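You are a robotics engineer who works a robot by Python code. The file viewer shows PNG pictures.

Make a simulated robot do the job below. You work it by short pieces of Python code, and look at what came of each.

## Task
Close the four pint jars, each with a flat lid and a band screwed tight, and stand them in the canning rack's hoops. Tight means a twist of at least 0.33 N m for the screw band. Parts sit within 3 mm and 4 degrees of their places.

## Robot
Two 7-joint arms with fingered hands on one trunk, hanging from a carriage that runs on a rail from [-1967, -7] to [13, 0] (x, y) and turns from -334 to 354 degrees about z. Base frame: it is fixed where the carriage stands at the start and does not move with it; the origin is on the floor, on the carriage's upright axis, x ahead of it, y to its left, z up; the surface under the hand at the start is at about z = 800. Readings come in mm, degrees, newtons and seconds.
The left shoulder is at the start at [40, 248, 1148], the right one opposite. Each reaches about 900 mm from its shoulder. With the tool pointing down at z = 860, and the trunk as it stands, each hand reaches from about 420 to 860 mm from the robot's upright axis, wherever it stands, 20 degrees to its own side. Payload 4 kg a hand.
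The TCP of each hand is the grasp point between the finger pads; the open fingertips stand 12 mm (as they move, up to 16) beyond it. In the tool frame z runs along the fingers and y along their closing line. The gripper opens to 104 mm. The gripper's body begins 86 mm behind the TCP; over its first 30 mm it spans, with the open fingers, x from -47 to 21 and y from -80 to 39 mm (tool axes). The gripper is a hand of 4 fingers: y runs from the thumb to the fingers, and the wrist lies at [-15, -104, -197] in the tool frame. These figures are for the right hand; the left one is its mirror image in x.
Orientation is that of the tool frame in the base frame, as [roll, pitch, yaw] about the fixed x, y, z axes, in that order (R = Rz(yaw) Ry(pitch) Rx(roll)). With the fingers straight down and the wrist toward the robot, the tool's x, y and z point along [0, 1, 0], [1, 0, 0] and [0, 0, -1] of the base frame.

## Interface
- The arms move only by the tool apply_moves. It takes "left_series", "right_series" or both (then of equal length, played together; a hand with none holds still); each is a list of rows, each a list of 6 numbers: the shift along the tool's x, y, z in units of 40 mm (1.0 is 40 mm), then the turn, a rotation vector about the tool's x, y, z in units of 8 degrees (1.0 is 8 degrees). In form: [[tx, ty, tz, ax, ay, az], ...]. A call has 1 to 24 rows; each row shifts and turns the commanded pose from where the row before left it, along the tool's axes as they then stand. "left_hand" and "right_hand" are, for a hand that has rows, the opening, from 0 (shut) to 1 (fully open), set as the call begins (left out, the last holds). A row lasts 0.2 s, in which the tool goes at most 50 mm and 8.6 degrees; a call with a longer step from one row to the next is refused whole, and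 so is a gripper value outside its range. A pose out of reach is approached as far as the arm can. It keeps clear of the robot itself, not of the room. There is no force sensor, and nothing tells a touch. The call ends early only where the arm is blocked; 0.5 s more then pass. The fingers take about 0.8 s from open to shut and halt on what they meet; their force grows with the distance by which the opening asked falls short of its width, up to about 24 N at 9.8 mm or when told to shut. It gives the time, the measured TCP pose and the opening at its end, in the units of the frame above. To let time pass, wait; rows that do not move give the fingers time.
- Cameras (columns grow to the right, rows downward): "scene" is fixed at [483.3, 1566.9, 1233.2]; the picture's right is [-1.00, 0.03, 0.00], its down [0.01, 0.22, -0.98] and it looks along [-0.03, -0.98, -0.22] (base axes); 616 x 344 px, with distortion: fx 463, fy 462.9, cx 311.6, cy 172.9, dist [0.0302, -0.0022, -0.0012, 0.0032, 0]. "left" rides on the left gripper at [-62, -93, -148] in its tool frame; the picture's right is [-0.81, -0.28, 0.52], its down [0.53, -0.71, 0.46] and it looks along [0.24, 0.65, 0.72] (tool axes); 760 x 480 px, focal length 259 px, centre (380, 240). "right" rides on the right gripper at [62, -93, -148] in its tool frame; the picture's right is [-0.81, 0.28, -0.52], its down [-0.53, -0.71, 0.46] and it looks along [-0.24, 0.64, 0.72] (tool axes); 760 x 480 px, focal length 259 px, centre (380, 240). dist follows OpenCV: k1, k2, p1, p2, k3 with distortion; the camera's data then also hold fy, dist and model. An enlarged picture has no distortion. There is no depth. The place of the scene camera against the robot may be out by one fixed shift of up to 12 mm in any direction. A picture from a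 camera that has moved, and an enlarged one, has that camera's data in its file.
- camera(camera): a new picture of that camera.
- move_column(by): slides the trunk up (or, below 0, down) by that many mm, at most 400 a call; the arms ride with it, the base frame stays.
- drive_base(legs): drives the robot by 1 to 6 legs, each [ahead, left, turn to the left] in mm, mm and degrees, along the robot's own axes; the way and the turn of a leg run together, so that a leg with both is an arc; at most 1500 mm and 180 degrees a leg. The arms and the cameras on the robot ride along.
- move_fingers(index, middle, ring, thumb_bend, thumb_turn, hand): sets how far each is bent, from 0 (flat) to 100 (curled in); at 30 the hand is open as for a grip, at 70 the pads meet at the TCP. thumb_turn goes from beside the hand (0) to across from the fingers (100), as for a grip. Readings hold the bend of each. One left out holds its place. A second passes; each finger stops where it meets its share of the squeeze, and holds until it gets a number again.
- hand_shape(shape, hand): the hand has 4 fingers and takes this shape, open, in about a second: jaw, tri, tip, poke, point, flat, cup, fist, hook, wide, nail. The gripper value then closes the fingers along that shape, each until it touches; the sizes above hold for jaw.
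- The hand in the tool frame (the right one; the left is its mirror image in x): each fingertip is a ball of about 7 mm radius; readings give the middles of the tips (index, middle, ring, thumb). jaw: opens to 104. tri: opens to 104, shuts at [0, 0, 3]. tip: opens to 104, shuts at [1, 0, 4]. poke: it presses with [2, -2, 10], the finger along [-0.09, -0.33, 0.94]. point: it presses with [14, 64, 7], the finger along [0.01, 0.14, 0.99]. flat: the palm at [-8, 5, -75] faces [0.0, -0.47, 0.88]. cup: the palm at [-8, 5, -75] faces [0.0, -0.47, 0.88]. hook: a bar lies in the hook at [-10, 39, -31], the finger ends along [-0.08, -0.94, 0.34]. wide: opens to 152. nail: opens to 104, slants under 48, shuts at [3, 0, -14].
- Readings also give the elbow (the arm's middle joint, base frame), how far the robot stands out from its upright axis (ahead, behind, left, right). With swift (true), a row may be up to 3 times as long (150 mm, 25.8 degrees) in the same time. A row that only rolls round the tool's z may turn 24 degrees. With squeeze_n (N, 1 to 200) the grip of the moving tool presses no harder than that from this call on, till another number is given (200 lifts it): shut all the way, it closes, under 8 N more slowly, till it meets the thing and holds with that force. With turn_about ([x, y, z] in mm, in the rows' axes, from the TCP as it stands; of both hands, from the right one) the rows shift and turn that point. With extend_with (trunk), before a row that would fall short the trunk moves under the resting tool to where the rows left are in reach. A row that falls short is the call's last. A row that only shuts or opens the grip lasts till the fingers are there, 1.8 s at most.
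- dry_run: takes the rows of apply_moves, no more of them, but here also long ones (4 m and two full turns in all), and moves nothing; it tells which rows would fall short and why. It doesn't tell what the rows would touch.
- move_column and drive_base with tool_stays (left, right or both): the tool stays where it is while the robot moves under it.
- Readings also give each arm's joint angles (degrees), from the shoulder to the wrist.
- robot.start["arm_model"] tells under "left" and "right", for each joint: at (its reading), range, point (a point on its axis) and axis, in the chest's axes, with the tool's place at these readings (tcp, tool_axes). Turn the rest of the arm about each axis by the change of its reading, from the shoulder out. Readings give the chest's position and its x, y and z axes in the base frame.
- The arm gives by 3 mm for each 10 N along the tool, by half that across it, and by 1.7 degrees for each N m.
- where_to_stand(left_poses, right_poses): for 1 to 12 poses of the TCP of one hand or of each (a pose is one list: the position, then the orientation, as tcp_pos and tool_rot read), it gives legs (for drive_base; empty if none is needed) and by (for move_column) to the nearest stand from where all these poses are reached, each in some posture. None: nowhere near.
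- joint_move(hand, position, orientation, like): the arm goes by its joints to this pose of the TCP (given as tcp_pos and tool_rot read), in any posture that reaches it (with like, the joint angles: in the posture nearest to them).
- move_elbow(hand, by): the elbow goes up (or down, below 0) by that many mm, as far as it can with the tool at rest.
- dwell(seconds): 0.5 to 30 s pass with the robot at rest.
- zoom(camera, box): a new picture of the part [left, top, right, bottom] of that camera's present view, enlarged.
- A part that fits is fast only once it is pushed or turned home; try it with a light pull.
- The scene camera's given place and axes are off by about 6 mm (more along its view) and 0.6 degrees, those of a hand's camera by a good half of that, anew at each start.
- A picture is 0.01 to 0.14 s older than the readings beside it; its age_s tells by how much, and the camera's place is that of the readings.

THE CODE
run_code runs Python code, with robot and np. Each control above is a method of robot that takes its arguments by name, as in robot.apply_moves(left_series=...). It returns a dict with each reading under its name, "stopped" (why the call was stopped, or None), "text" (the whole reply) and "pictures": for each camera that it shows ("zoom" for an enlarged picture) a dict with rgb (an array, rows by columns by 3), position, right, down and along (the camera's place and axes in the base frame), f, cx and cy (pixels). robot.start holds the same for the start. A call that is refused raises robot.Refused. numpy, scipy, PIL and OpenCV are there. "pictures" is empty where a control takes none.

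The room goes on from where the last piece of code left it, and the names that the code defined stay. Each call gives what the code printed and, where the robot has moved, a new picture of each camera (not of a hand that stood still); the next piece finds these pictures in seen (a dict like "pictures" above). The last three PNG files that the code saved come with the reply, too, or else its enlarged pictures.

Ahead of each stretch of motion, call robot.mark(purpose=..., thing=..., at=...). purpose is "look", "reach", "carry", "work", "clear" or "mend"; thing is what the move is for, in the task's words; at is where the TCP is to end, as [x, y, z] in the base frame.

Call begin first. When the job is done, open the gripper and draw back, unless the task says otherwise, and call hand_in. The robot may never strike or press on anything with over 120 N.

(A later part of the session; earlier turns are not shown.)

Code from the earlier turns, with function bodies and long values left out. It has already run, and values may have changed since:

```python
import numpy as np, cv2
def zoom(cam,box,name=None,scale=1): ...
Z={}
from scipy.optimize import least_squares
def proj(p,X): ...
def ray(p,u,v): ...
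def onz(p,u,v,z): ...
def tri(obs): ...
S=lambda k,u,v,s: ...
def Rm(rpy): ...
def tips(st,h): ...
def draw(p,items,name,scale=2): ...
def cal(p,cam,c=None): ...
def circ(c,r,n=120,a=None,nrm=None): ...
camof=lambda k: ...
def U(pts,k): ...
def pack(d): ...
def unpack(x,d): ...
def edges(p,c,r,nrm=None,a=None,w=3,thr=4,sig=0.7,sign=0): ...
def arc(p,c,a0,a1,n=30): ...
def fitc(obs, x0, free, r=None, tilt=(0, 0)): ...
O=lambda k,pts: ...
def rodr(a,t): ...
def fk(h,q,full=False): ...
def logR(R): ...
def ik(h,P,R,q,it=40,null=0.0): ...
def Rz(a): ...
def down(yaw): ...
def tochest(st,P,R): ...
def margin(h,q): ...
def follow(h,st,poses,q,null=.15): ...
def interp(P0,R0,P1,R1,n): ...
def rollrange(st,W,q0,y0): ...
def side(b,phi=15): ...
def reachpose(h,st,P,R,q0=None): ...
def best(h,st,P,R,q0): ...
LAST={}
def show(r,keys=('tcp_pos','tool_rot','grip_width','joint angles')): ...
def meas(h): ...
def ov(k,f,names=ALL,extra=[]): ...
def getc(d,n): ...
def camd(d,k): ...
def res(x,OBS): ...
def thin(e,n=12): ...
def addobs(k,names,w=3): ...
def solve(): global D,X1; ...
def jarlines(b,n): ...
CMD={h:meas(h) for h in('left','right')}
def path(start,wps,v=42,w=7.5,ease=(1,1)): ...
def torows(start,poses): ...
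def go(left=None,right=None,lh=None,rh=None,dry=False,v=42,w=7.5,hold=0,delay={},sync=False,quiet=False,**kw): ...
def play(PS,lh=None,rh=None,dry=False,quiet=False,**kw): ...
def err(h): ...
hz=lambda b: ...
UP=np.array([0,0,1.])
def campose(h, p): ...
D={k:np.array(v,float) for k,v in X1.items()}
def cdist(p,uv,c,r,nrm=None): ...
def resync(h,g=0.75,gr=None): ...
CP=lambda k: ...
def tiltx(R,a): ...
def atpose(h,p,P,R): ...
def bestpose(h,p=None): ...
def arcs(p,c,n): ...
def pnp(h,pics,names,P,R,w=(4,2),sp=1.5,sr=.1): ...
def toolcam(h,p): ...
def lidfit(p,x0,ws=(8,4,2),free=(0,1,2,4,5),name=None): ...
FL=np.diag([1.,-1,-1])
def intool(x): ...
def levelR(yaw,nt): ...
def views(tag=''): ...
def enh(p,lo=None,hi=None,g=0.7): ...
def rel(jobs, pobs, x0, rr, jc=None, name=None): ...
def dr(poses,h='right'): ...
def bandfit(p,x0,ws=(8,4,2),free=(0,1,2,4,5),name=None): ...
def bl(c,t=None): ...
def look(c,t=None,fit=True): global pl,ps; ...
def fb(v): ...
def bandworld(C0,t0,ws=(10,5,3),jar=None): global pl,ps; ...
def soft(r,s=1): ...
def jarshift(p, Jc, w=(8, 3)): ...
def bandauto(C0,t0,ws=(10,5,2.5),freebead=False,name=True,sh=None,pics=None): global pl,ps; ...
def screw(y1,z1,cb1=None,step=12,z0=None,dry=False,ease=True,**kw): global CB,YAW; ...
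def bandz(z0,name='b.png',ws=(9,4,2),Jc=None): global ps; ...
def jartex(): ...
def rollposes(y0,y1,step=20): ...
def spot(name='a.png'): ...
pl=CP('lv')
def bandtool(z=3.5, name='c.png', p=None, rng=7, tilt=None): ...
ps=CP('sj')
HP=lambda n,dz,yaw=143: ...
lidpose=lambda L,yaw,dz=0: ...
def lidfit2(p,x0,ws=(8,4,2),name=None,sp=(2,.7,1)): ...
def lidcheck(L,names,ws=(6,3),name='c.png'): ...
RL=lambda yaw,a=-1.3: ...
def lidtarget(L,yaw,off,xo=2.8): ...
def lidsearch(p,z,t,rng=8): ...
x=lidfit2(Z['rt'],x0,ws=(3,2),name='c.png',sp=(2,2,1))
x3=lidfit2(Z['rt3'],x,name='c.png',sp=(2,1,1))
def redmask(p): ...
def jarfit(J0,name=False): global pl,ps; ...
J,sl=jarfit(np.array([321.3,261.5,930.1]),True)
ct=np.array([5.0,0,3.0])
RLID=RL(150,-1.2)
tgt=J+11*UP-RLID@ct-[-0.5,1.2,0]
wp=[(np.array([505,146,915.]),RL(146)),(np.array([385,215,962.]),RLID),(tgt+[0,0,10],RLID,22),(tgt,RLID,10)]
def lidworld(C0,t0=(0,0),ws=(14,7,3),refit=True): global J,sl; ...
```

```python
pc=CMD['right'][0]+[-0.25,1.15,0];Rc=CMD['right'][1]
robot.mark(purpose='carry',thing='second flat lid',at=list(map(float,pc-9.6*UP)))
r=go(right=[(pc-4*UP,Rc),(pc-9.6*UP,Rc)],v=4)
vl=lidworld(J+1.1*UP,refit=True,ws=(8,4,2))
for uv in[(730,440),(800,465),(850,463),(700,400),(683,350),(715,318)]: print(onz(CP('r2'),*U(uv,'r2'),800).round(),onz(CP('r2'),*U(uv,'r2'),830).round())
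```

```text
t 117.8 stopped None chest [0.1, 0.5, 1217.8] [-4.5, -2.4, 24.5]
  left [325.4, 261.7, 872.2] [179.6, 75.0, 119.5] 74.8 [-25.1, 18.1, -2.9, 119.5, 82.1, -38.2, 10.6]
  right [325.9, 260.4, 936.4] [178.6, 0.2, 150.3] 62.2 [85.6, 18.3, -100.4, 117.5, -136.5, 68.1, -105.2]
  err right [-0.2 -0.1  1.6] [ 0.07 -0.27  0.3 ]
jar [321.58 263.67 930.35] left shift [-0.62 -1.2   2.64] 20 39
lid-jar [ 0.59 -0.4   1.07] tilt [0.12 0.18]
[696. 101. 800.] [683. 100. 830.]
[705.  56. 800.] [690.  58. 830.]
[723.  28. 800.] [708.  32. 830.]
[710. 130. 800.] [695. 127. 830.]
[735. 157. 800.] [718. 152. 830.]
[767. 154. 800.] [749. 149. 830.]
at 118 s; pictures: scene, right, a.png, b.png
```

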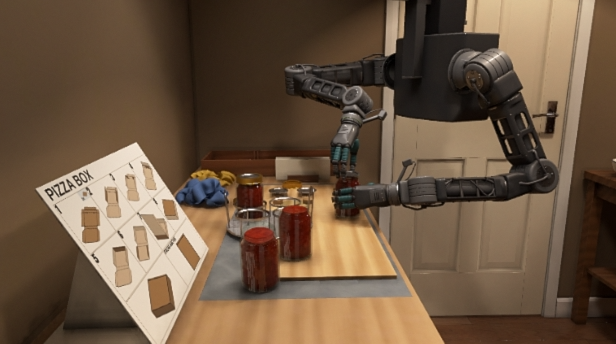

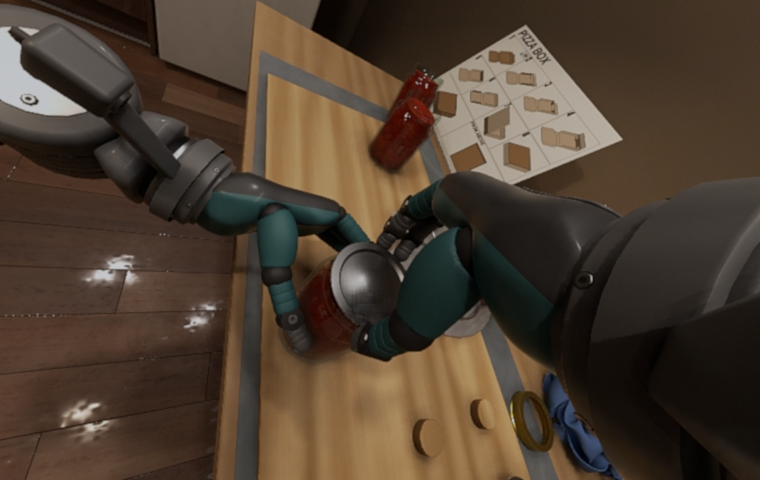

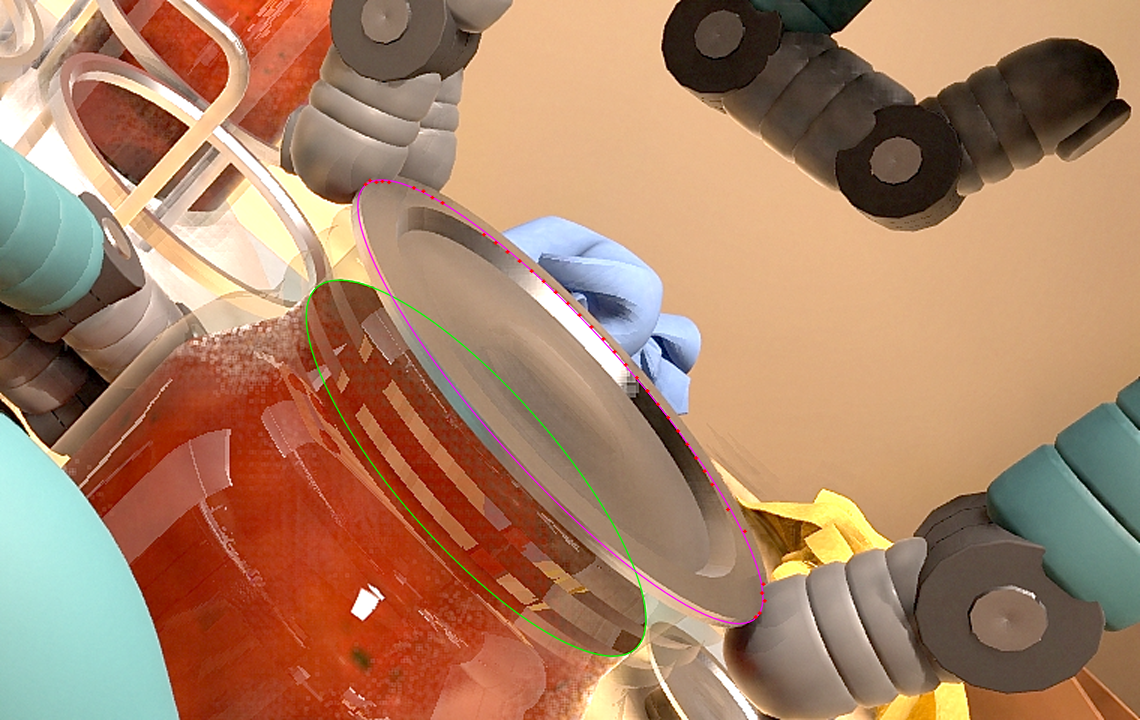

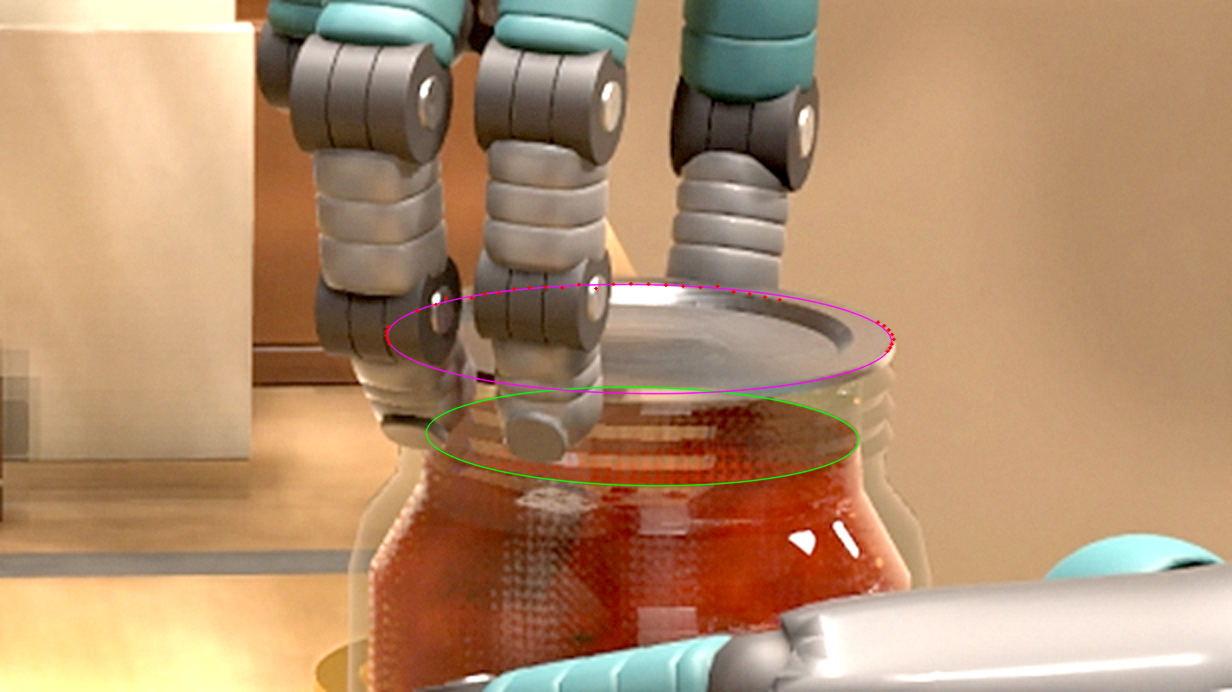

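```python
YB=150;B1=np.r_[D['B1'][:2]-[2.0,1.8],811.8]-down(YB)@np.array([.8,0,0])
pc=CMD['right'][0]
wpB=[(pc+26*UP,CMD['right'][1],20),(np.array([385,225,968.]),down(150)),(B1+[-55,18,135],down(YB)),(B1+45*UP,down(YB),34),(B1,down(YB),14)]
PS=go(right=wpB,dry=True)
print(np.array([p for p,R in PS['right']]).round().tolist())
robot.mark(purpose='clear',thing='second flat lid',at=list(map(float,pc+26*UP)))
go(right=[CMD['right']],rh=0.86,quiet=True)
robot.mark(purpose='reach',thing='second screw band',at=list(map(float,B1)))
r=go(right=wpB)
x=bandtool(z=2.5)
vl=lidworld(J+1.1*UP,refit=False,ws=(6,3,2)) if False else None
Z['lv']=zoom('left',[370,160,520,305]);Z['sv']=zoom('scene',[320,158,374,190]);pl,ps=CP('lv'),CP('sv')
vl=lidworld(J+1.1*UP,refit=False,ws=(8,4,2))
```

```text
right 16 rows: every row is in reach
right fingertips at the last pose, as now bent (base frame): [[651.0, 145.0, 809.0], [667.0, 136.0, 809.0], [658.0, 88.0, 870.0], [620.0, 72.0, 810.0]]
[[326.0, 261.0, 946.0], [326.0, 261.0, 961.0], [355.0, 243.0, 967.0], [394.0, 220.0, 968.0], [434.0, 198.0, 967.0], [474.0, 177.0, 964.0], [514.0, 156.0, 960.0], [553.0, 137.0, 954.0], [583.0, 124.0, 947.0], [609.0, 115.0, 926.0], [631.0, 109.0, 888.0], [640.0, 106.0, 857.0], [640.0, 106.0, 838.0], [640.0, 106.0, 822.0], [640.0, 106.0, 815.0], [640.0, 106.0, 812.0]]
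t 122.9 stopped None chest [0.0, 0.6, 1217.8] [-4.5, -2.4, 24.5]
  left [325.5, 262.7, 872.7] [179.5, 75.0, 119.6] 74.7 [-25.1, 18.1, -2.9, 119.5, 82.1, -38.1, 10.5]
  right [641.0, 106.7, 813.2] [179.7, 0.0, 150.2] 88.0 [75.6, 42.1, -101.6, 82.3, -107.3, 31.1, -166.4]
  err right [1.3 0.9 1.4] [ 0.26 -0.15  0.2 ]
band in tool (x,y,up) 1.22 -0.18 2.5
lid-jar [ 0.16 -0.11  1.31] tilt [ 0.04 -0.06]
at 123 s; pictures: scene, right, c.png, a.png, b.png
```

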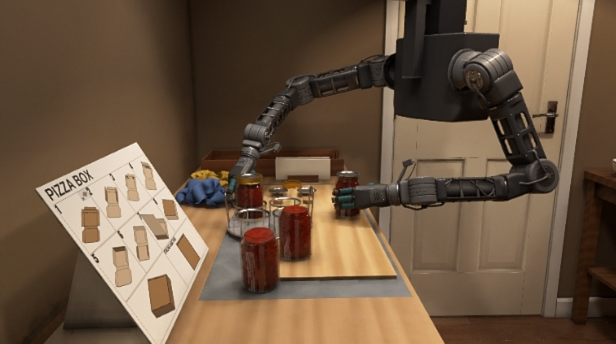

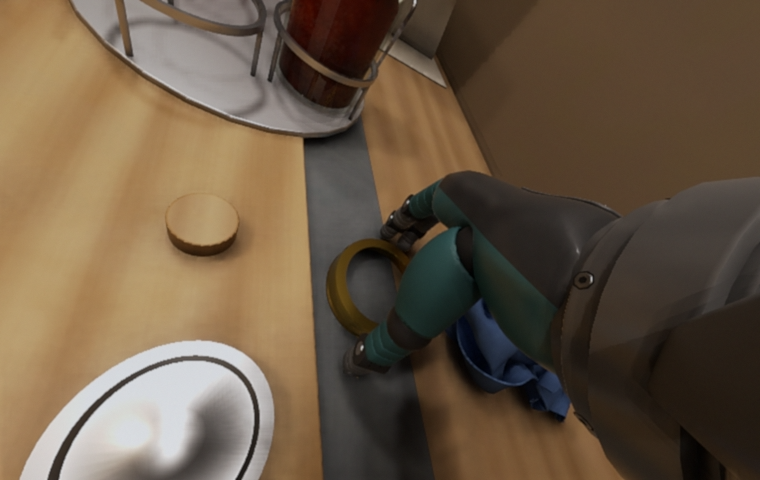

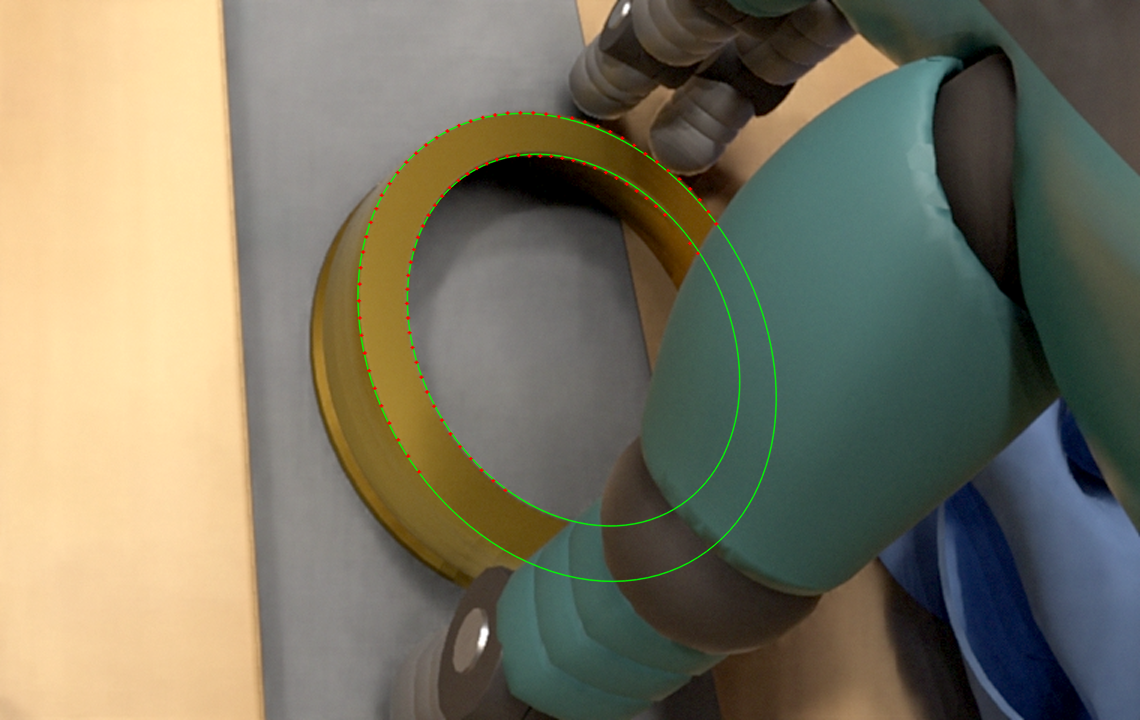

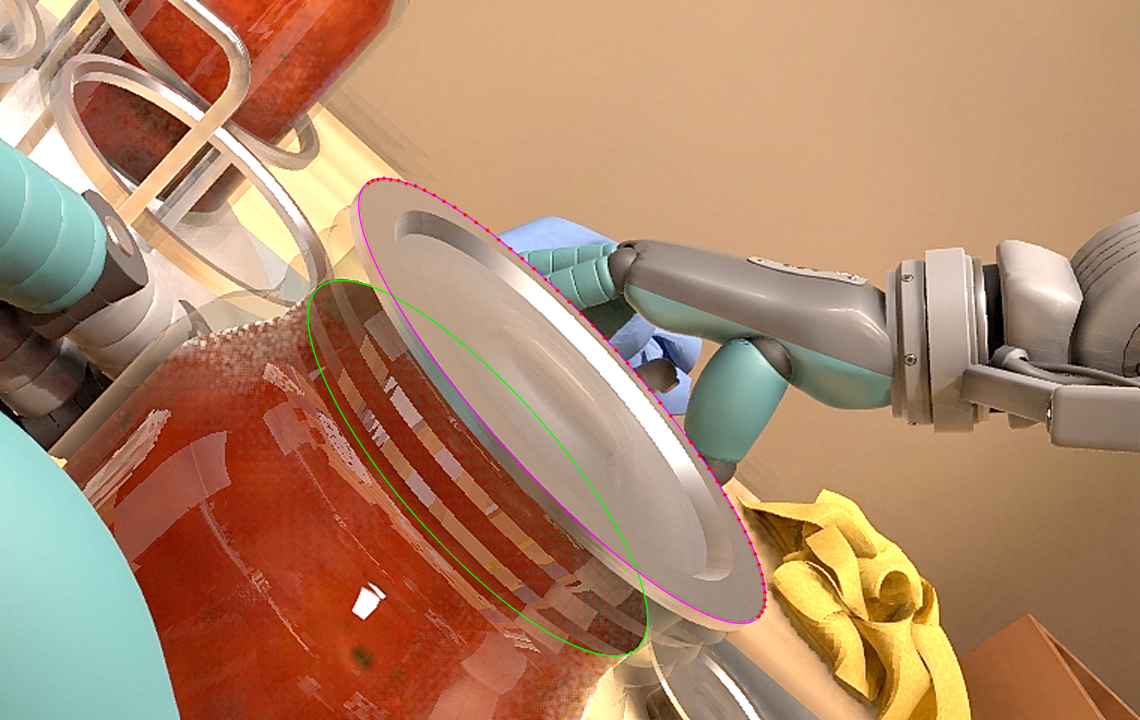

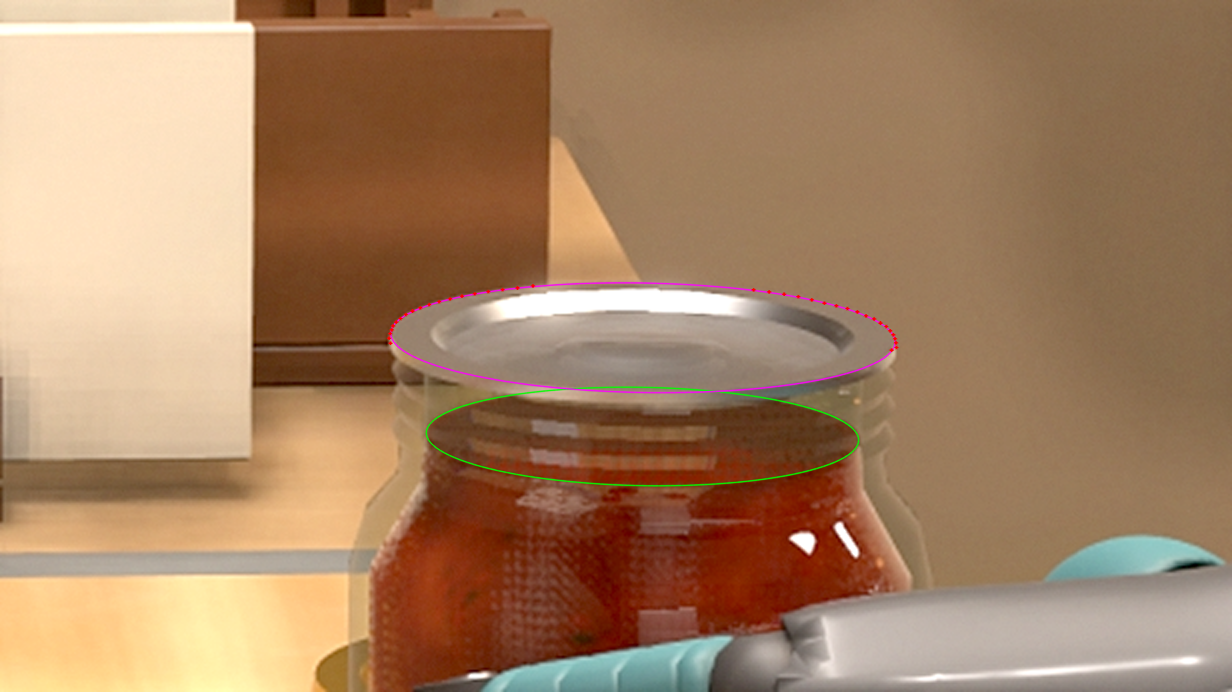

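```python
def freeze():
    global PLF,CL,slF
    PLF={k:pl[k] for k in('position','right','down','along')};CL=vl[:3].copy();slF=sl.copy()
freeze()
go(right=[CMD['right']],rh=0.0,squeeze_n=16,hold=4,quiet=True);print(LAST['right_fingertips'],LAST['right_grip_width'])
xb=bandtool(z=2.5,rng=3,name=None)
Y0=178;cbt0=FL@xb[:3]
tg=np.r_[CL[:2],CL[2]+16.5+3.5]-down(Y0)@cbt0+[0,0,-.6]
robot.mark(purpose='carry',thing='second screw band',at=list(map(float,tg)))
pc=CMD['right'][0]
wp=[(pc+[-6,2,60],down(150)),(np.array([560,130,945.]),down(154)),(np.array([375,222,974.]),down(173)),(tg+10*UP,down(Y0),25),(tg,down(Y0),8)]
go(right=wp,dry=True)
r=go(right=wp);print(r['right_fingertips'],r['right_elbow'])
def goldmask(p):
    hsv=cv2.cvtColor(p['rgb'],cv2.COLOR_RGB2HSV);return ((hsv[...,0]>=14)&(hsv[...,0]<=35)&(hsv[...,1]>125))
def bandworld(C0,t0=(0,0),ws=(12,6,3),st_=1.0):
    global pl,ps
    Z['lv']=zoom('left',[370,160,520,305]);Z['sv']=zoom('scene',[320,158,374,190]);pl,ps=dict(CP('lv'),**PLF),CP('sv')
    v=np.r_[C0,t0];cams=[(enh(pl),slF),(enh(ps),np.zeros(3))]
    for w in ws:
        ob=[]
        for p,s_ in cams:
            m=goldmask(p);q=dict(p);im=p['rgb'].astype(float);q['rgb']=np.dstack([(im[...,0]+im[...,1]-2*im[...,2])/(im.sum(2)+30)*250]*3)
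            c=v[:3]+s_;e=edges(q,c,36.2,v[3:],arc(p,c,-97,97,60),w=w,thr=3,sign=-1,sig=1)
            md=cv2.dilate(m.astype(np.uint8),np.ones((5,5)))
            if len(e):e=e[md[e[:,1].round().astype(int),e[:,0].round().astype(int)]>0]
            ob.append((p,s_,e))
        v=least_squares(lambda u:np.r_[np.concatenate([soft(cdist(p,e,u[:3]+s_,36.2,u[3:])) for p,s_,e in ob if len(e)]),(u[:3]-C0)/3,(u[3:]-t0)/st_],v).x
    for (p,s_,e),f_,sc in zip(ob,('a.png','b.png'),(1.5,2)):
        draw(p,[('line',circ(CL+s_,33.7)),('line',circ(J+s_-12.3*UP,28.95))]+bl(v[:3]+s_,v[3:])+[('uv',e,(255,0,0))],f_,sc)
    print('band-lid',v[:3]-CL,'tilt',v[3:]);return v
vb=bandworld(CL+20*UP)
print(bandfit(zoom('right',[320,215,440,365]),xb,name='c.png'))
```

```text
[[8.1, 40.7, 3.4], [-9.8, 40.2, 3.3], [-25.1, -6.6, -63.1], [0.5, -41.3, 2.7]] 66.0
band in tool (x,y,up) 1.92 0.25 2.5
right 14 rows: every row is in reach
right fingertips at the last pose, as now bent (base frame): [[315.0, 305.0, 945.0], [333.0, 303.0, 945.0], [348.0, 256.0, 1012.0], [322.0, 222.0, 946.0]]
t 128.0 stopped None chest [0.5, -0.2, 1218.5] [-4.5, -2.3, 24.5]
  left [325.6, 262.8, 872.7] [179.9, 74.9, 120.0] 74.7 [-25.1, 18.0, -2.9, 119.3, 82.3, -38.1, 10.4]
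  right [324.0, 263.7, 948.2] [179.8, 0.0, 178.2] 65.2 [86.6, 22.8, -98.5, 113.9, -118.8, 50.8, -142.2]
  err right [ 0.3  0.5 -0.4] [ 0.2  -0.01  0.2 ]
[[8.1, 40.7, 3.4], [-9.8, 40.2, 3.3], [-24.9, -4.3, -65.2], [-0.7, -40.6, 2.5]] [465.3, -167.9, 1196.0]
band-lid [-0.22  0.38 17.92] tilt [1.25 0.46]
[ 1.97 -1.13  1.82 36.2  -0.83 -0.09]
at 128 s; pictures: scene, right, a.png, b.png, c.png
```

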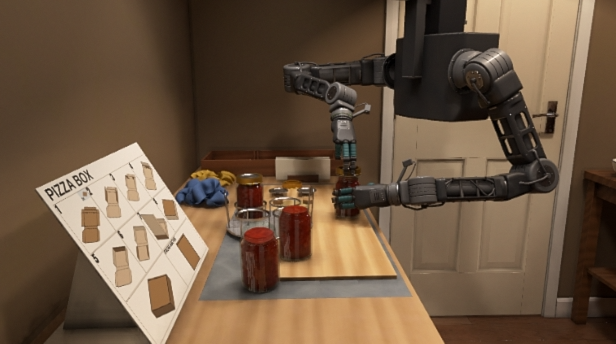

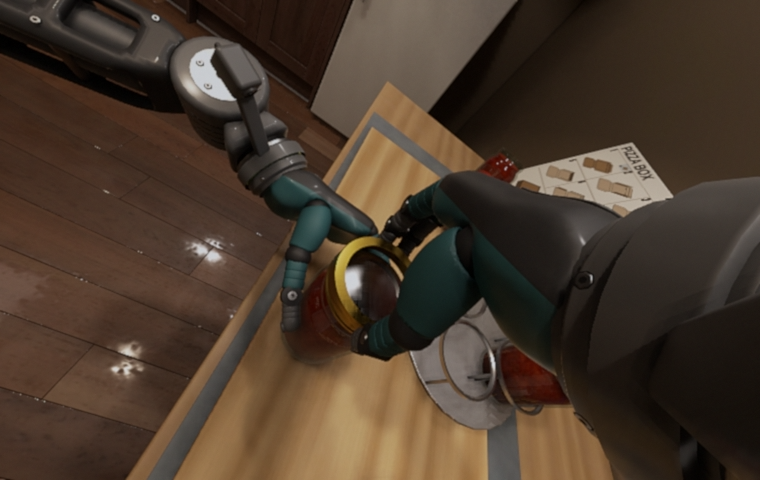

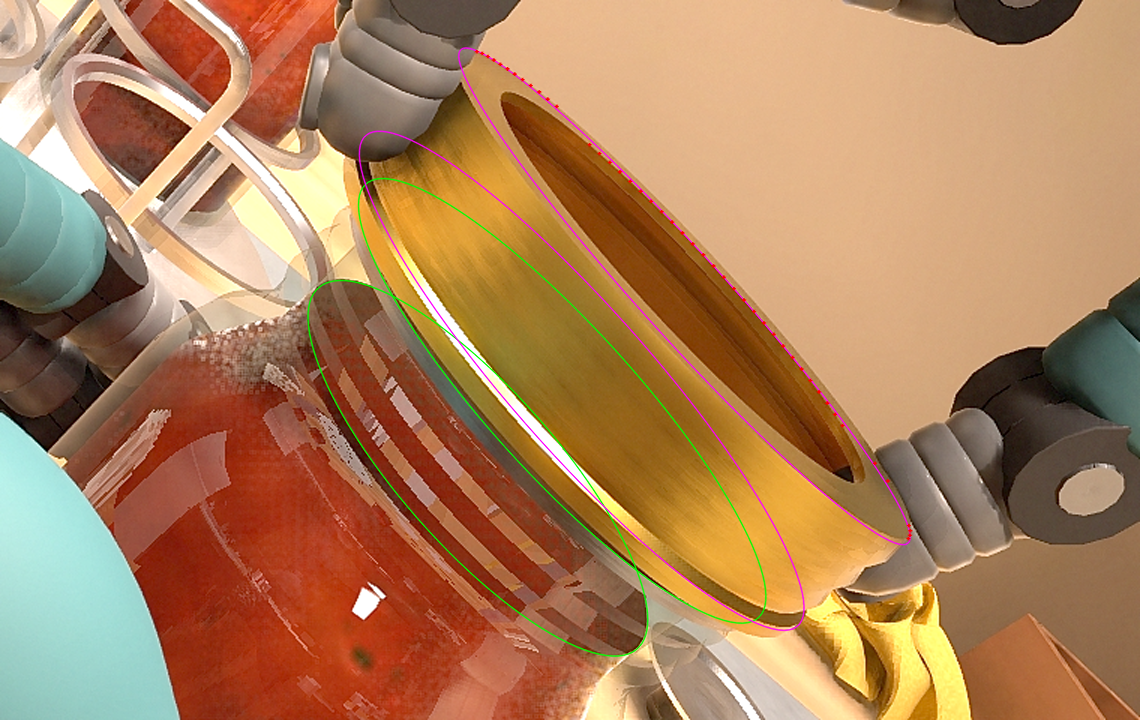

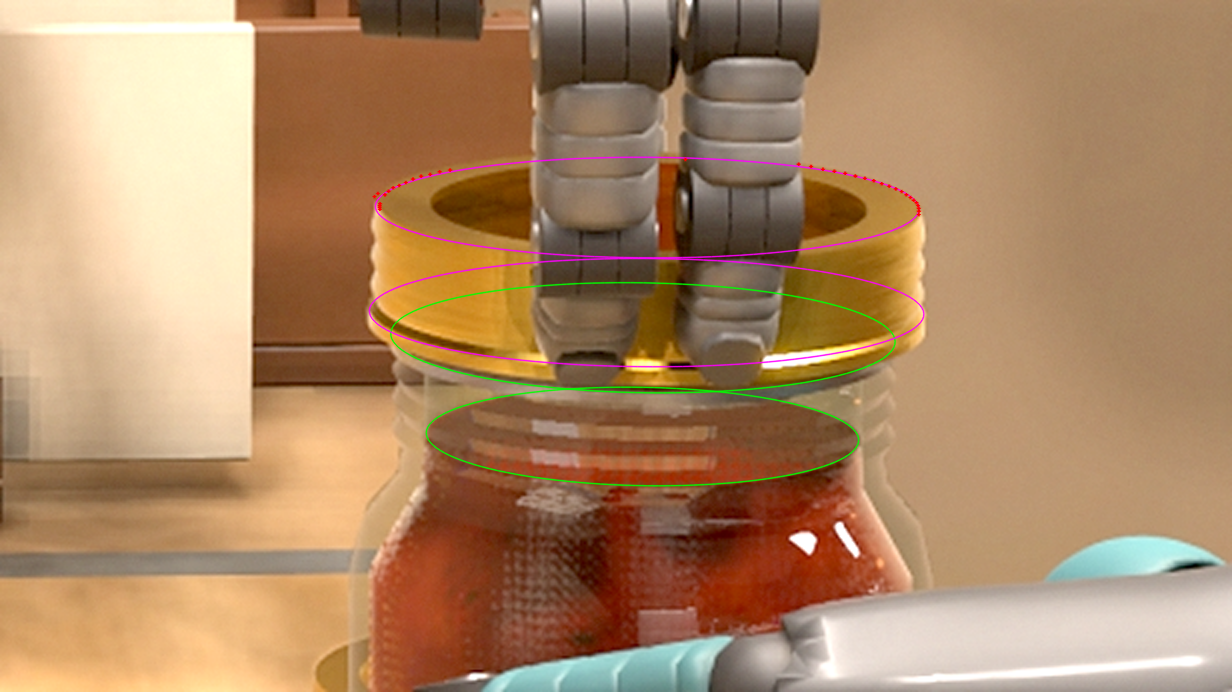

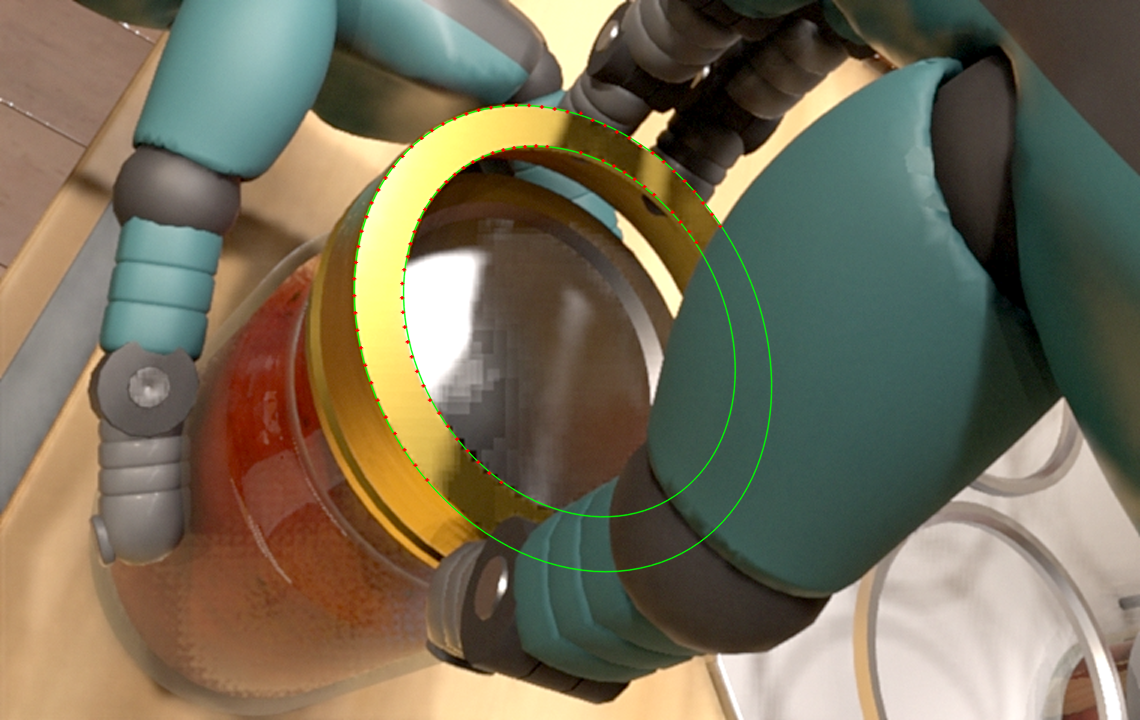

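```python
pc=CMD['right'][0]+[0.4,-0.65,0];Rc=CMD['right'][1]
robot.mark(purpose='carry',thing='second screw band',at=list(map(float,pc-9*UP)))
r=play({'right':[(pc+dz*UP,Rc) for dz in(0,-0.6,-2,-4.5,-7,-9)]});print(r['right_fingertips'])
vb=bandworld(CL+10*UP,ws=(20,10,5,3),st_=3)
```

```text
t 129.6 stopped None chest [0.5, -0.2, 1218.5] [-4.5, -2.4, 24.5]
  left [325.6, 262.9, 872.7] [179.9, 74.9, 120.0] 74.7 [-25.1, 18.0, -2.9, 119.3, 82.3, -38.1, 10.4]
  right [324.7, 262.8, 941.0] [179.8, 0.0, 178.2] 65.2 [85.9, 22.8, -99.0, 113.6, -119.8, 50.2, -142.1]
  err right [0.6 0.2 1.4] [ 0.2  -0.01  0.2 ]
[[8.1, 40.7, 3.4], [-9.8, 40.2, 3.3], [-24.9, -4.3, -65.2], [-1.5, -39.5, 3.1]]
band-lid [-0.04 -1.25  9.71] tilt [0.48 0.67]
at 130 s; pictures: scene, right, a.png, b.png
```

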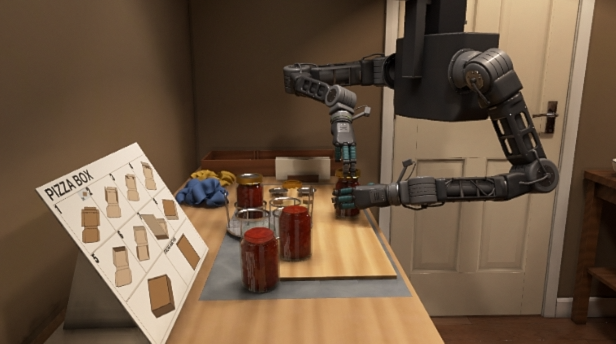

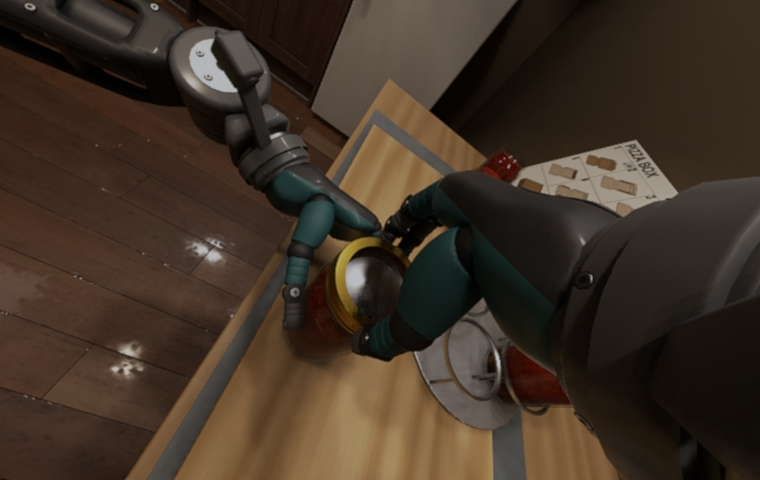

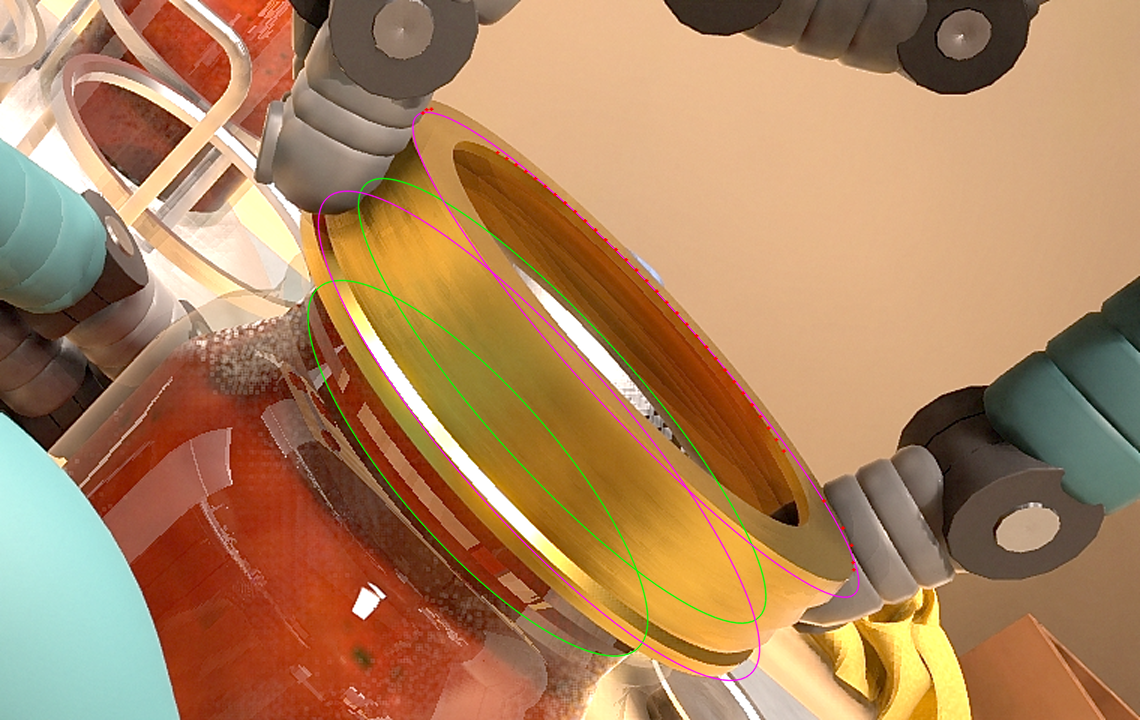

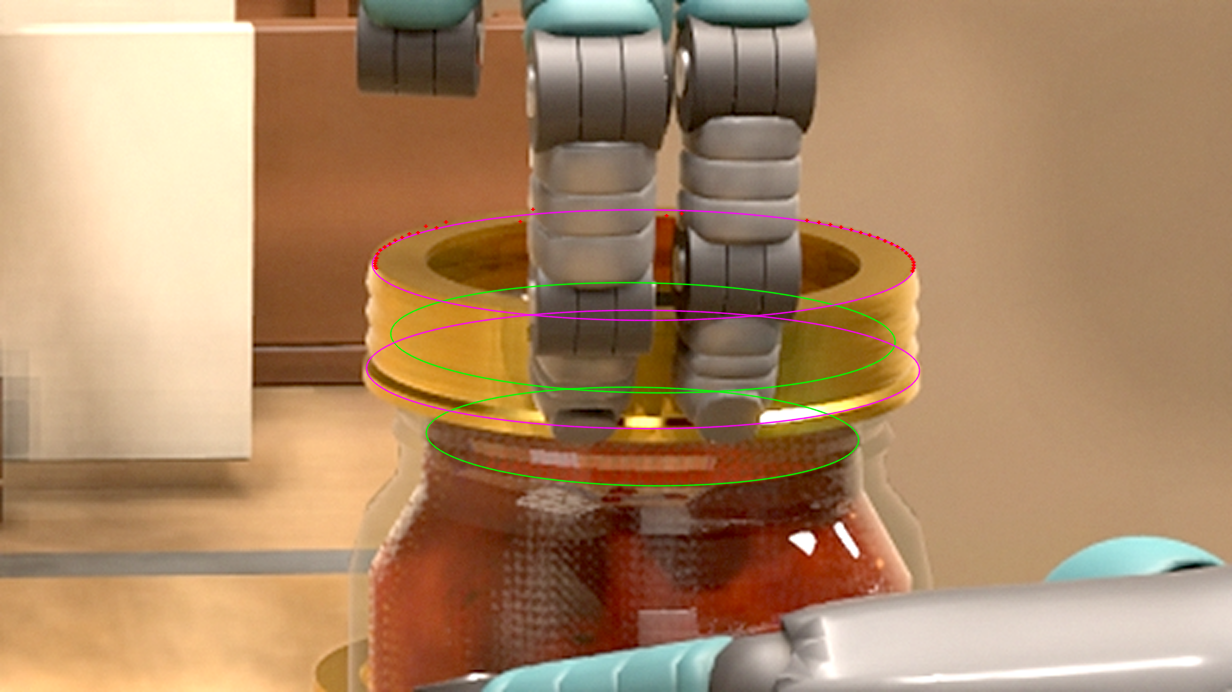

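```python
J2=J.copy();YAW=178.;cbt=np.array([1.7,0.6,0.])
CB=CMD['right'][0]+CMD['right'][1]@cbt;print(CB,J)
h0=bandz(11.3,name=None);z0=CB[2]-1.2
robot.mark(purpose='work',thing='second screw band',at=[float(CB[0]),float(CB[1]),float(z0-5.3)])
r=screw(20,z0-2.6,cb1=(CB[:2]+J[:2])/2,z0=z0,step=8.4)
bandz(h0-3)
```

```text
[322.38 263.25 939.57] [321.58 263.67 930.35]
band top over rim 11.63 dx 0.34 n 40
t 134.1 stopped None chest [-0.4, 0.2, 1220.4] [-4.5, -2.4, 24.5]
  left [326.7, 264.1, 873.7] [179.6, 74.9, 119.6] 74.6 [-25.0, 18.0, -3.0, 118.9, 82.6, -38.1, 9.9]
  right [320.6, 262.7, 937.6] [179.6, -0.5, 20.3] 65.4 [87.8, -15.9, -102.1, 71.0, -87.6, 115.8, 1.6]
  err right [ 0.4 -0.7  1.8] [-0.2  -0.61  0.3 ]
  elbow [367.5, 24.8, 1203.9] tips [[8.1, 40.7, 3.4], [-9.8, 40.2, 3.3], [-24.9, -4.3, -65.2], [0.2, -41.2, 1.9]] left (array([3.2, 0.6, 1.4]), array([ 0.14, -0.04, -0.01]))
band top over rim 7.74 dx 0.68 n 40
at 134 s; pictures: scene, right, b.png
```

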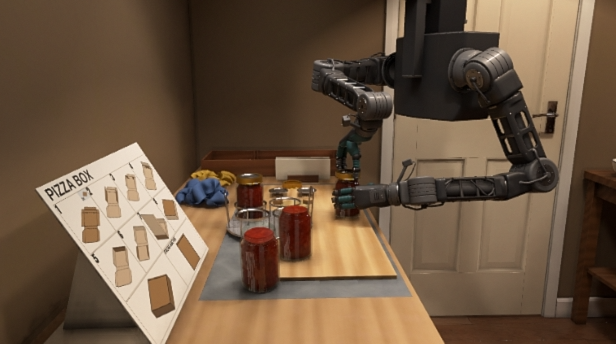

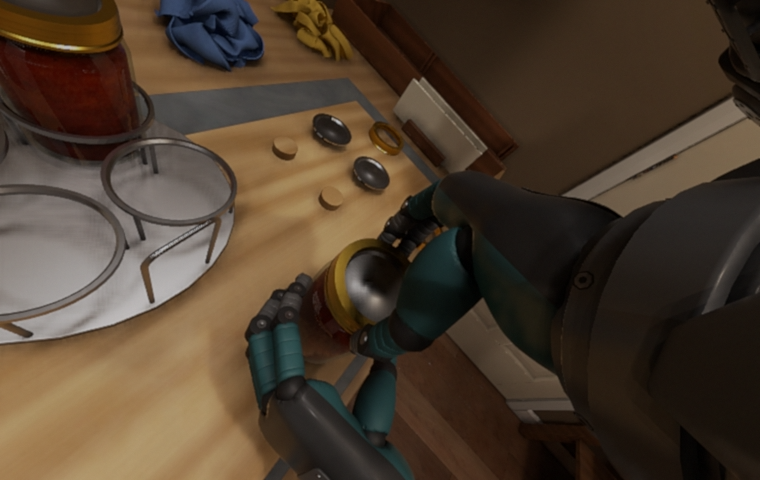

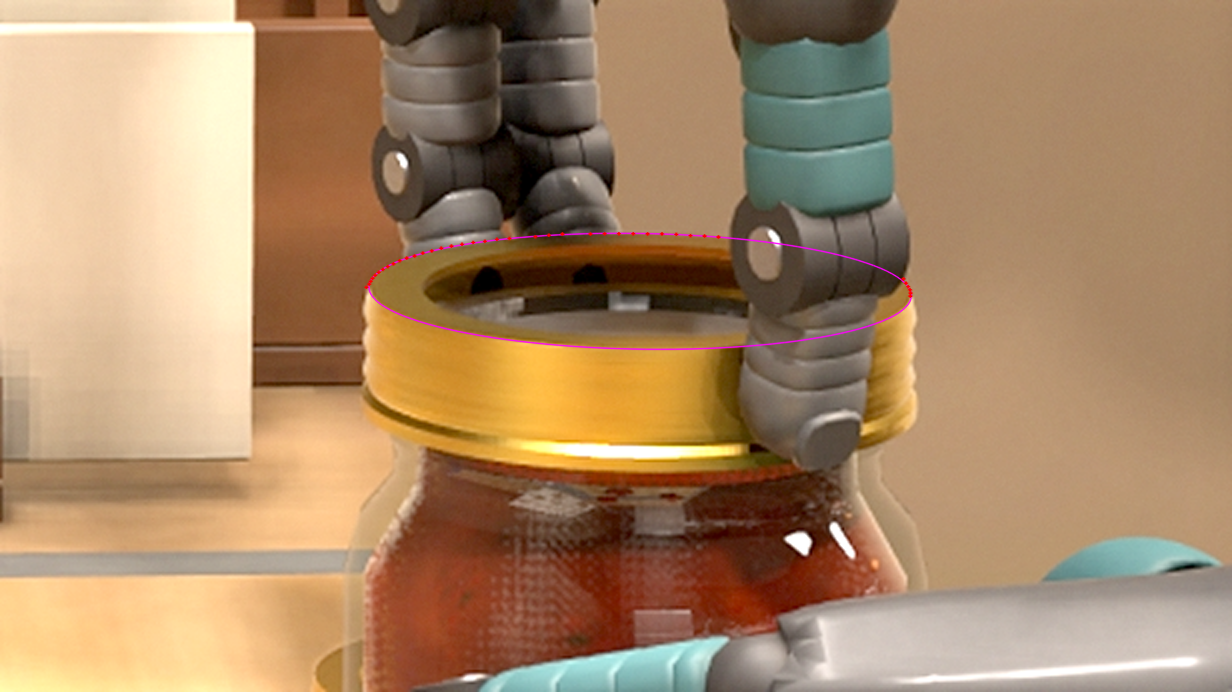

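```python
r=screw(-136,CB[2]-2.5,step=8.4)
h=bandz(5.0,name=None)
go(right=[CMD['right']],rh=0.95,quiet=True)
r=play({'right':rollposes(-136,178)});YAW=178;print(r['right_elbow'])
h=bandz(5.0)
zt=J2[2]+h-CMD['right'][0][2]-0.3
xb=bandtool(z=zt,rng=6)
```

```text
t 138.7 stopped None chest [-0.5, 1.0, 1217.9] [-4.5, -2.4, 24.5]
  left [324.9, 263.8, 873.4] [179.6, 74.9, 119.6] 74.7 [-25.1, 18.2, -2.9, 119.4, 82.2, -38.2, 10.5]
  right [324.0, 263.8, 934.4] [179.7, 0.0, -135.9] 65.0 [83.1, 19.1, -95.4, 96.9, -74.5, 52.5, 140.1]
  err right [ 0.4 -0.4  1.1] [0.22 0.21 0.1 ]
  elbow [457.4, -146.1, 1177.3] tips [[8.1, 40.7, 3.4], [-9.8, 40.2, 3.3], [-24.9, -4.3, -65.2], [-0.4, -40.2, 3.6]] left (array([1.4, 0.3, 1.1]), array([ 0.14, -0.04, -0.01]))
band top over rim 5.12 dx 0.03 n 45
t 143.9 stopped None chest [-0.5, -0.3, 1220.3] [-4.5, -2.4, 24.5]
  left [325.0, 263.9, 873.3] [179.6, 74.9, 119.6] 74.7 [-25.1, 18.1, -3.0, 119.0, 82.6, -38.0, 9.8]
  right [321.6, 263.6, 935.6] [179.9, 0.3, 178.4] 93.9 [94.8, 20.2, -108.3, 113.3, -118.4, 42.6, -136.4]
  err right [-2.  -0.6  2.3] [ 0.09 -0.3   0.4 ]
[462.0, -154.2, 1230.5]
band top over rim 5.11 dx 0.02 n 38
band in tool (x,y,up) 0.83 -0.44 1.9
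at 144 s; pictures: scene, right, b.png, c.png
```

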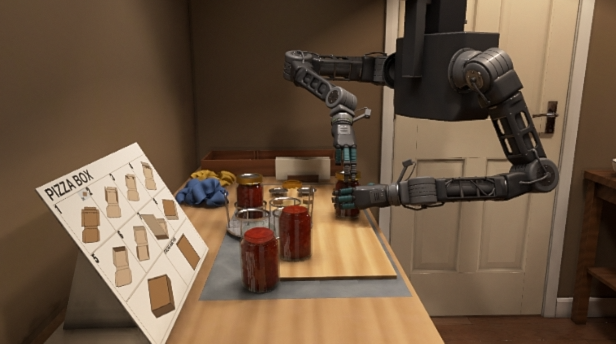

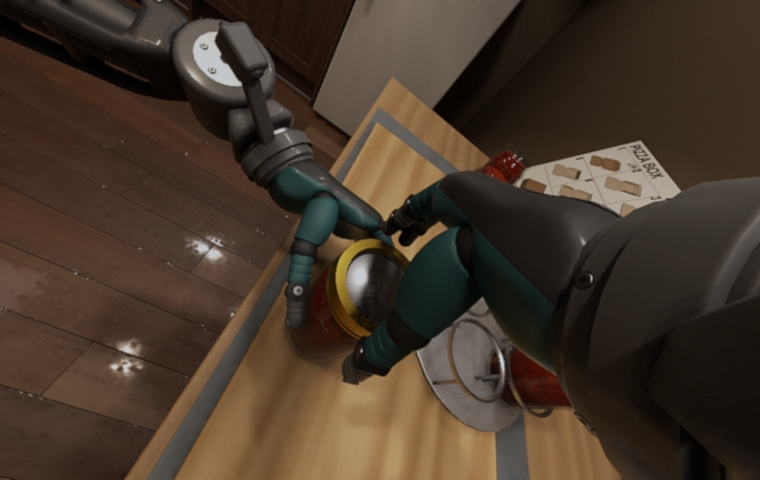

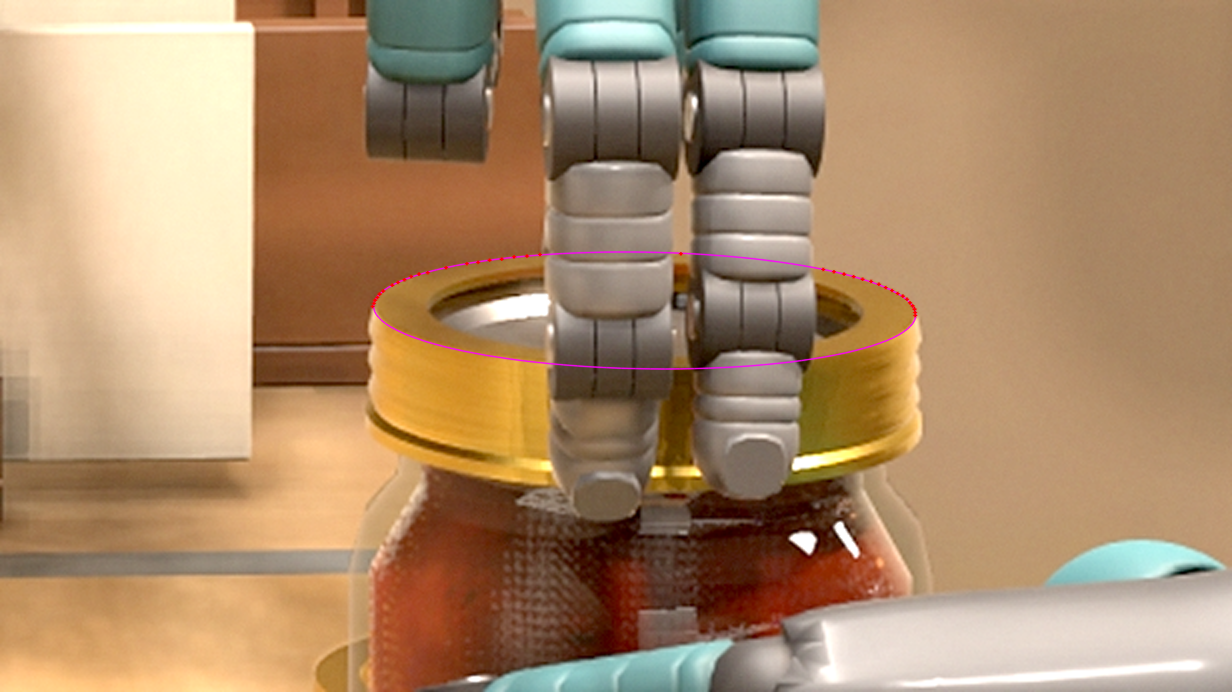

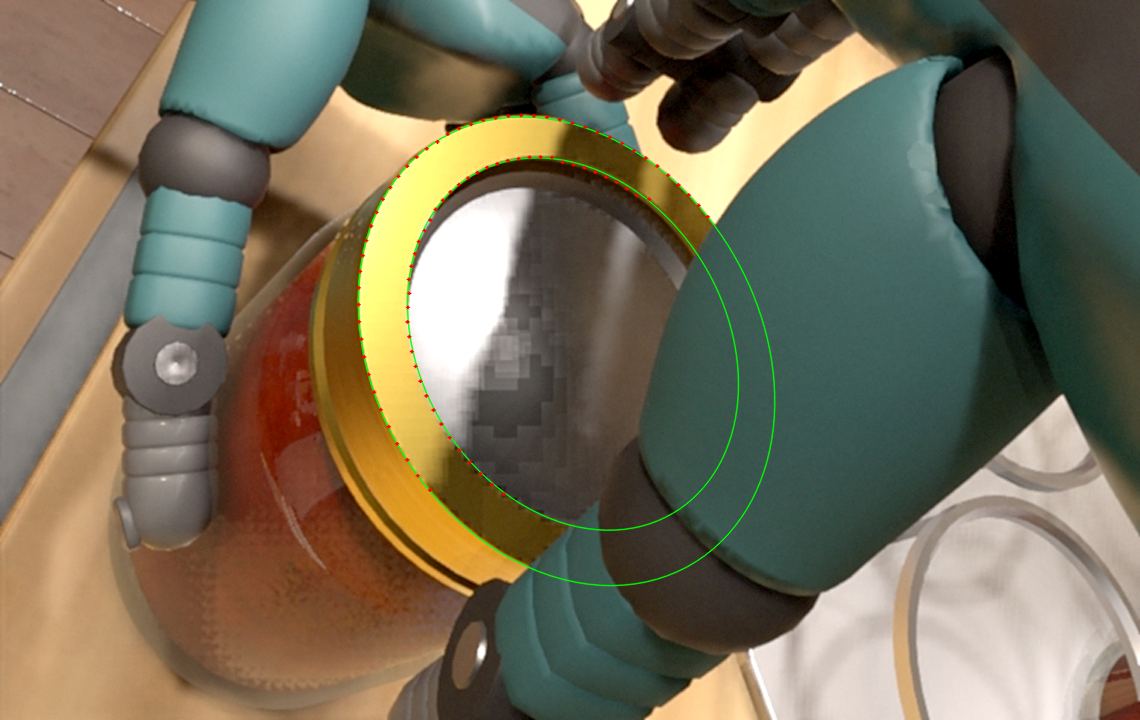

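```python
print(CMD, YAW, J2)
print(err('right'),err('left'))
```

```text
{'left': (array([323.5, 263.5, 872.3]), array([[-0.13,  0.87,  0.48],
       [ 0.22,  0.5 , -0.84],
       [-0.97,  0.  , -0.26]])), 'right': (array([323.62, 264.21, 933.27]), array([[-1.  ,  0.03,  0.  ],
       [ 0.03,  1.  ,  0.  ],
       [ 0.  ,  0.  , -1.  ]]))} 178 [321.58 263.67 930.35]
(array([-2. , -0.6,  2.3]), array([ 0.09, -0.3 ,  0.4 ])) (array([1.5, 0.4, 1. ]), array([ 0.14, -0.04, -0.01]))
at 144 s; pictures: none, as the robot has not moved
```

```python
print({k:(np.round(v,1) if np.size(v)<5 else None) for k,v in D.items() if not k.startswith(('c','C'))})
print(cbt,CB)
```

```text
{'L1': array([531.5, 138.6]), 'L2': array([532.1,  43.6]), 'L3': array([436.1, 137.8]), 'L4': array([436.8,  42.6]), 'Lz': array([825.9]), 'Lr': array([33.7]), 'B1': array([641. , 108. , 814.1]), 'B2': array([487. , -76.4, 824.2]), 'Bo': array([36.2]), 'Bi': array([28.9]), 'H1': array([602.1, 306.3]), 'H2': array([588.5, 403.4]), 'H3': array([504.3, 292.6]), 'H4': array([490.8, 389.7]), 'Hz': array([857.4]), 'Ho': array([46.4]), 'Hi': array([41.6]), 'Jf': array([28.9]), 'scene': None, 'left': None, 'right': None, 'hA': array([605.8, 363.3, 813.5]), 'hB': array([608. , 350.1, 812.9]), 'hC': array([637.4, 280.3, 814. ]), 'hD': array([562. , 289.1, 813.8]), 'hE': array([653. , 388.7, 816.1]), 'bc': array([592. , -97.2, 808.4]), 'JB': array([477.8, 564.8]), 'JC': array([334.1, 653. ]), 'JD': array([322.2, 264.9]), 'Jz': array([918.3]), 'JA': None, 'left0': None, 'right0': None, 'left1': None, 'right1': None, 'B3': array([330.9, 137. , 823.4]), 'B4': array([309.9,  32.9, 823.8]), 'left2': None, 'right2': None}
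[1.7 0.6 0. ] [321.98 263.46 933.27]
at 144 s; pictures: none, as the robot has not moved
```

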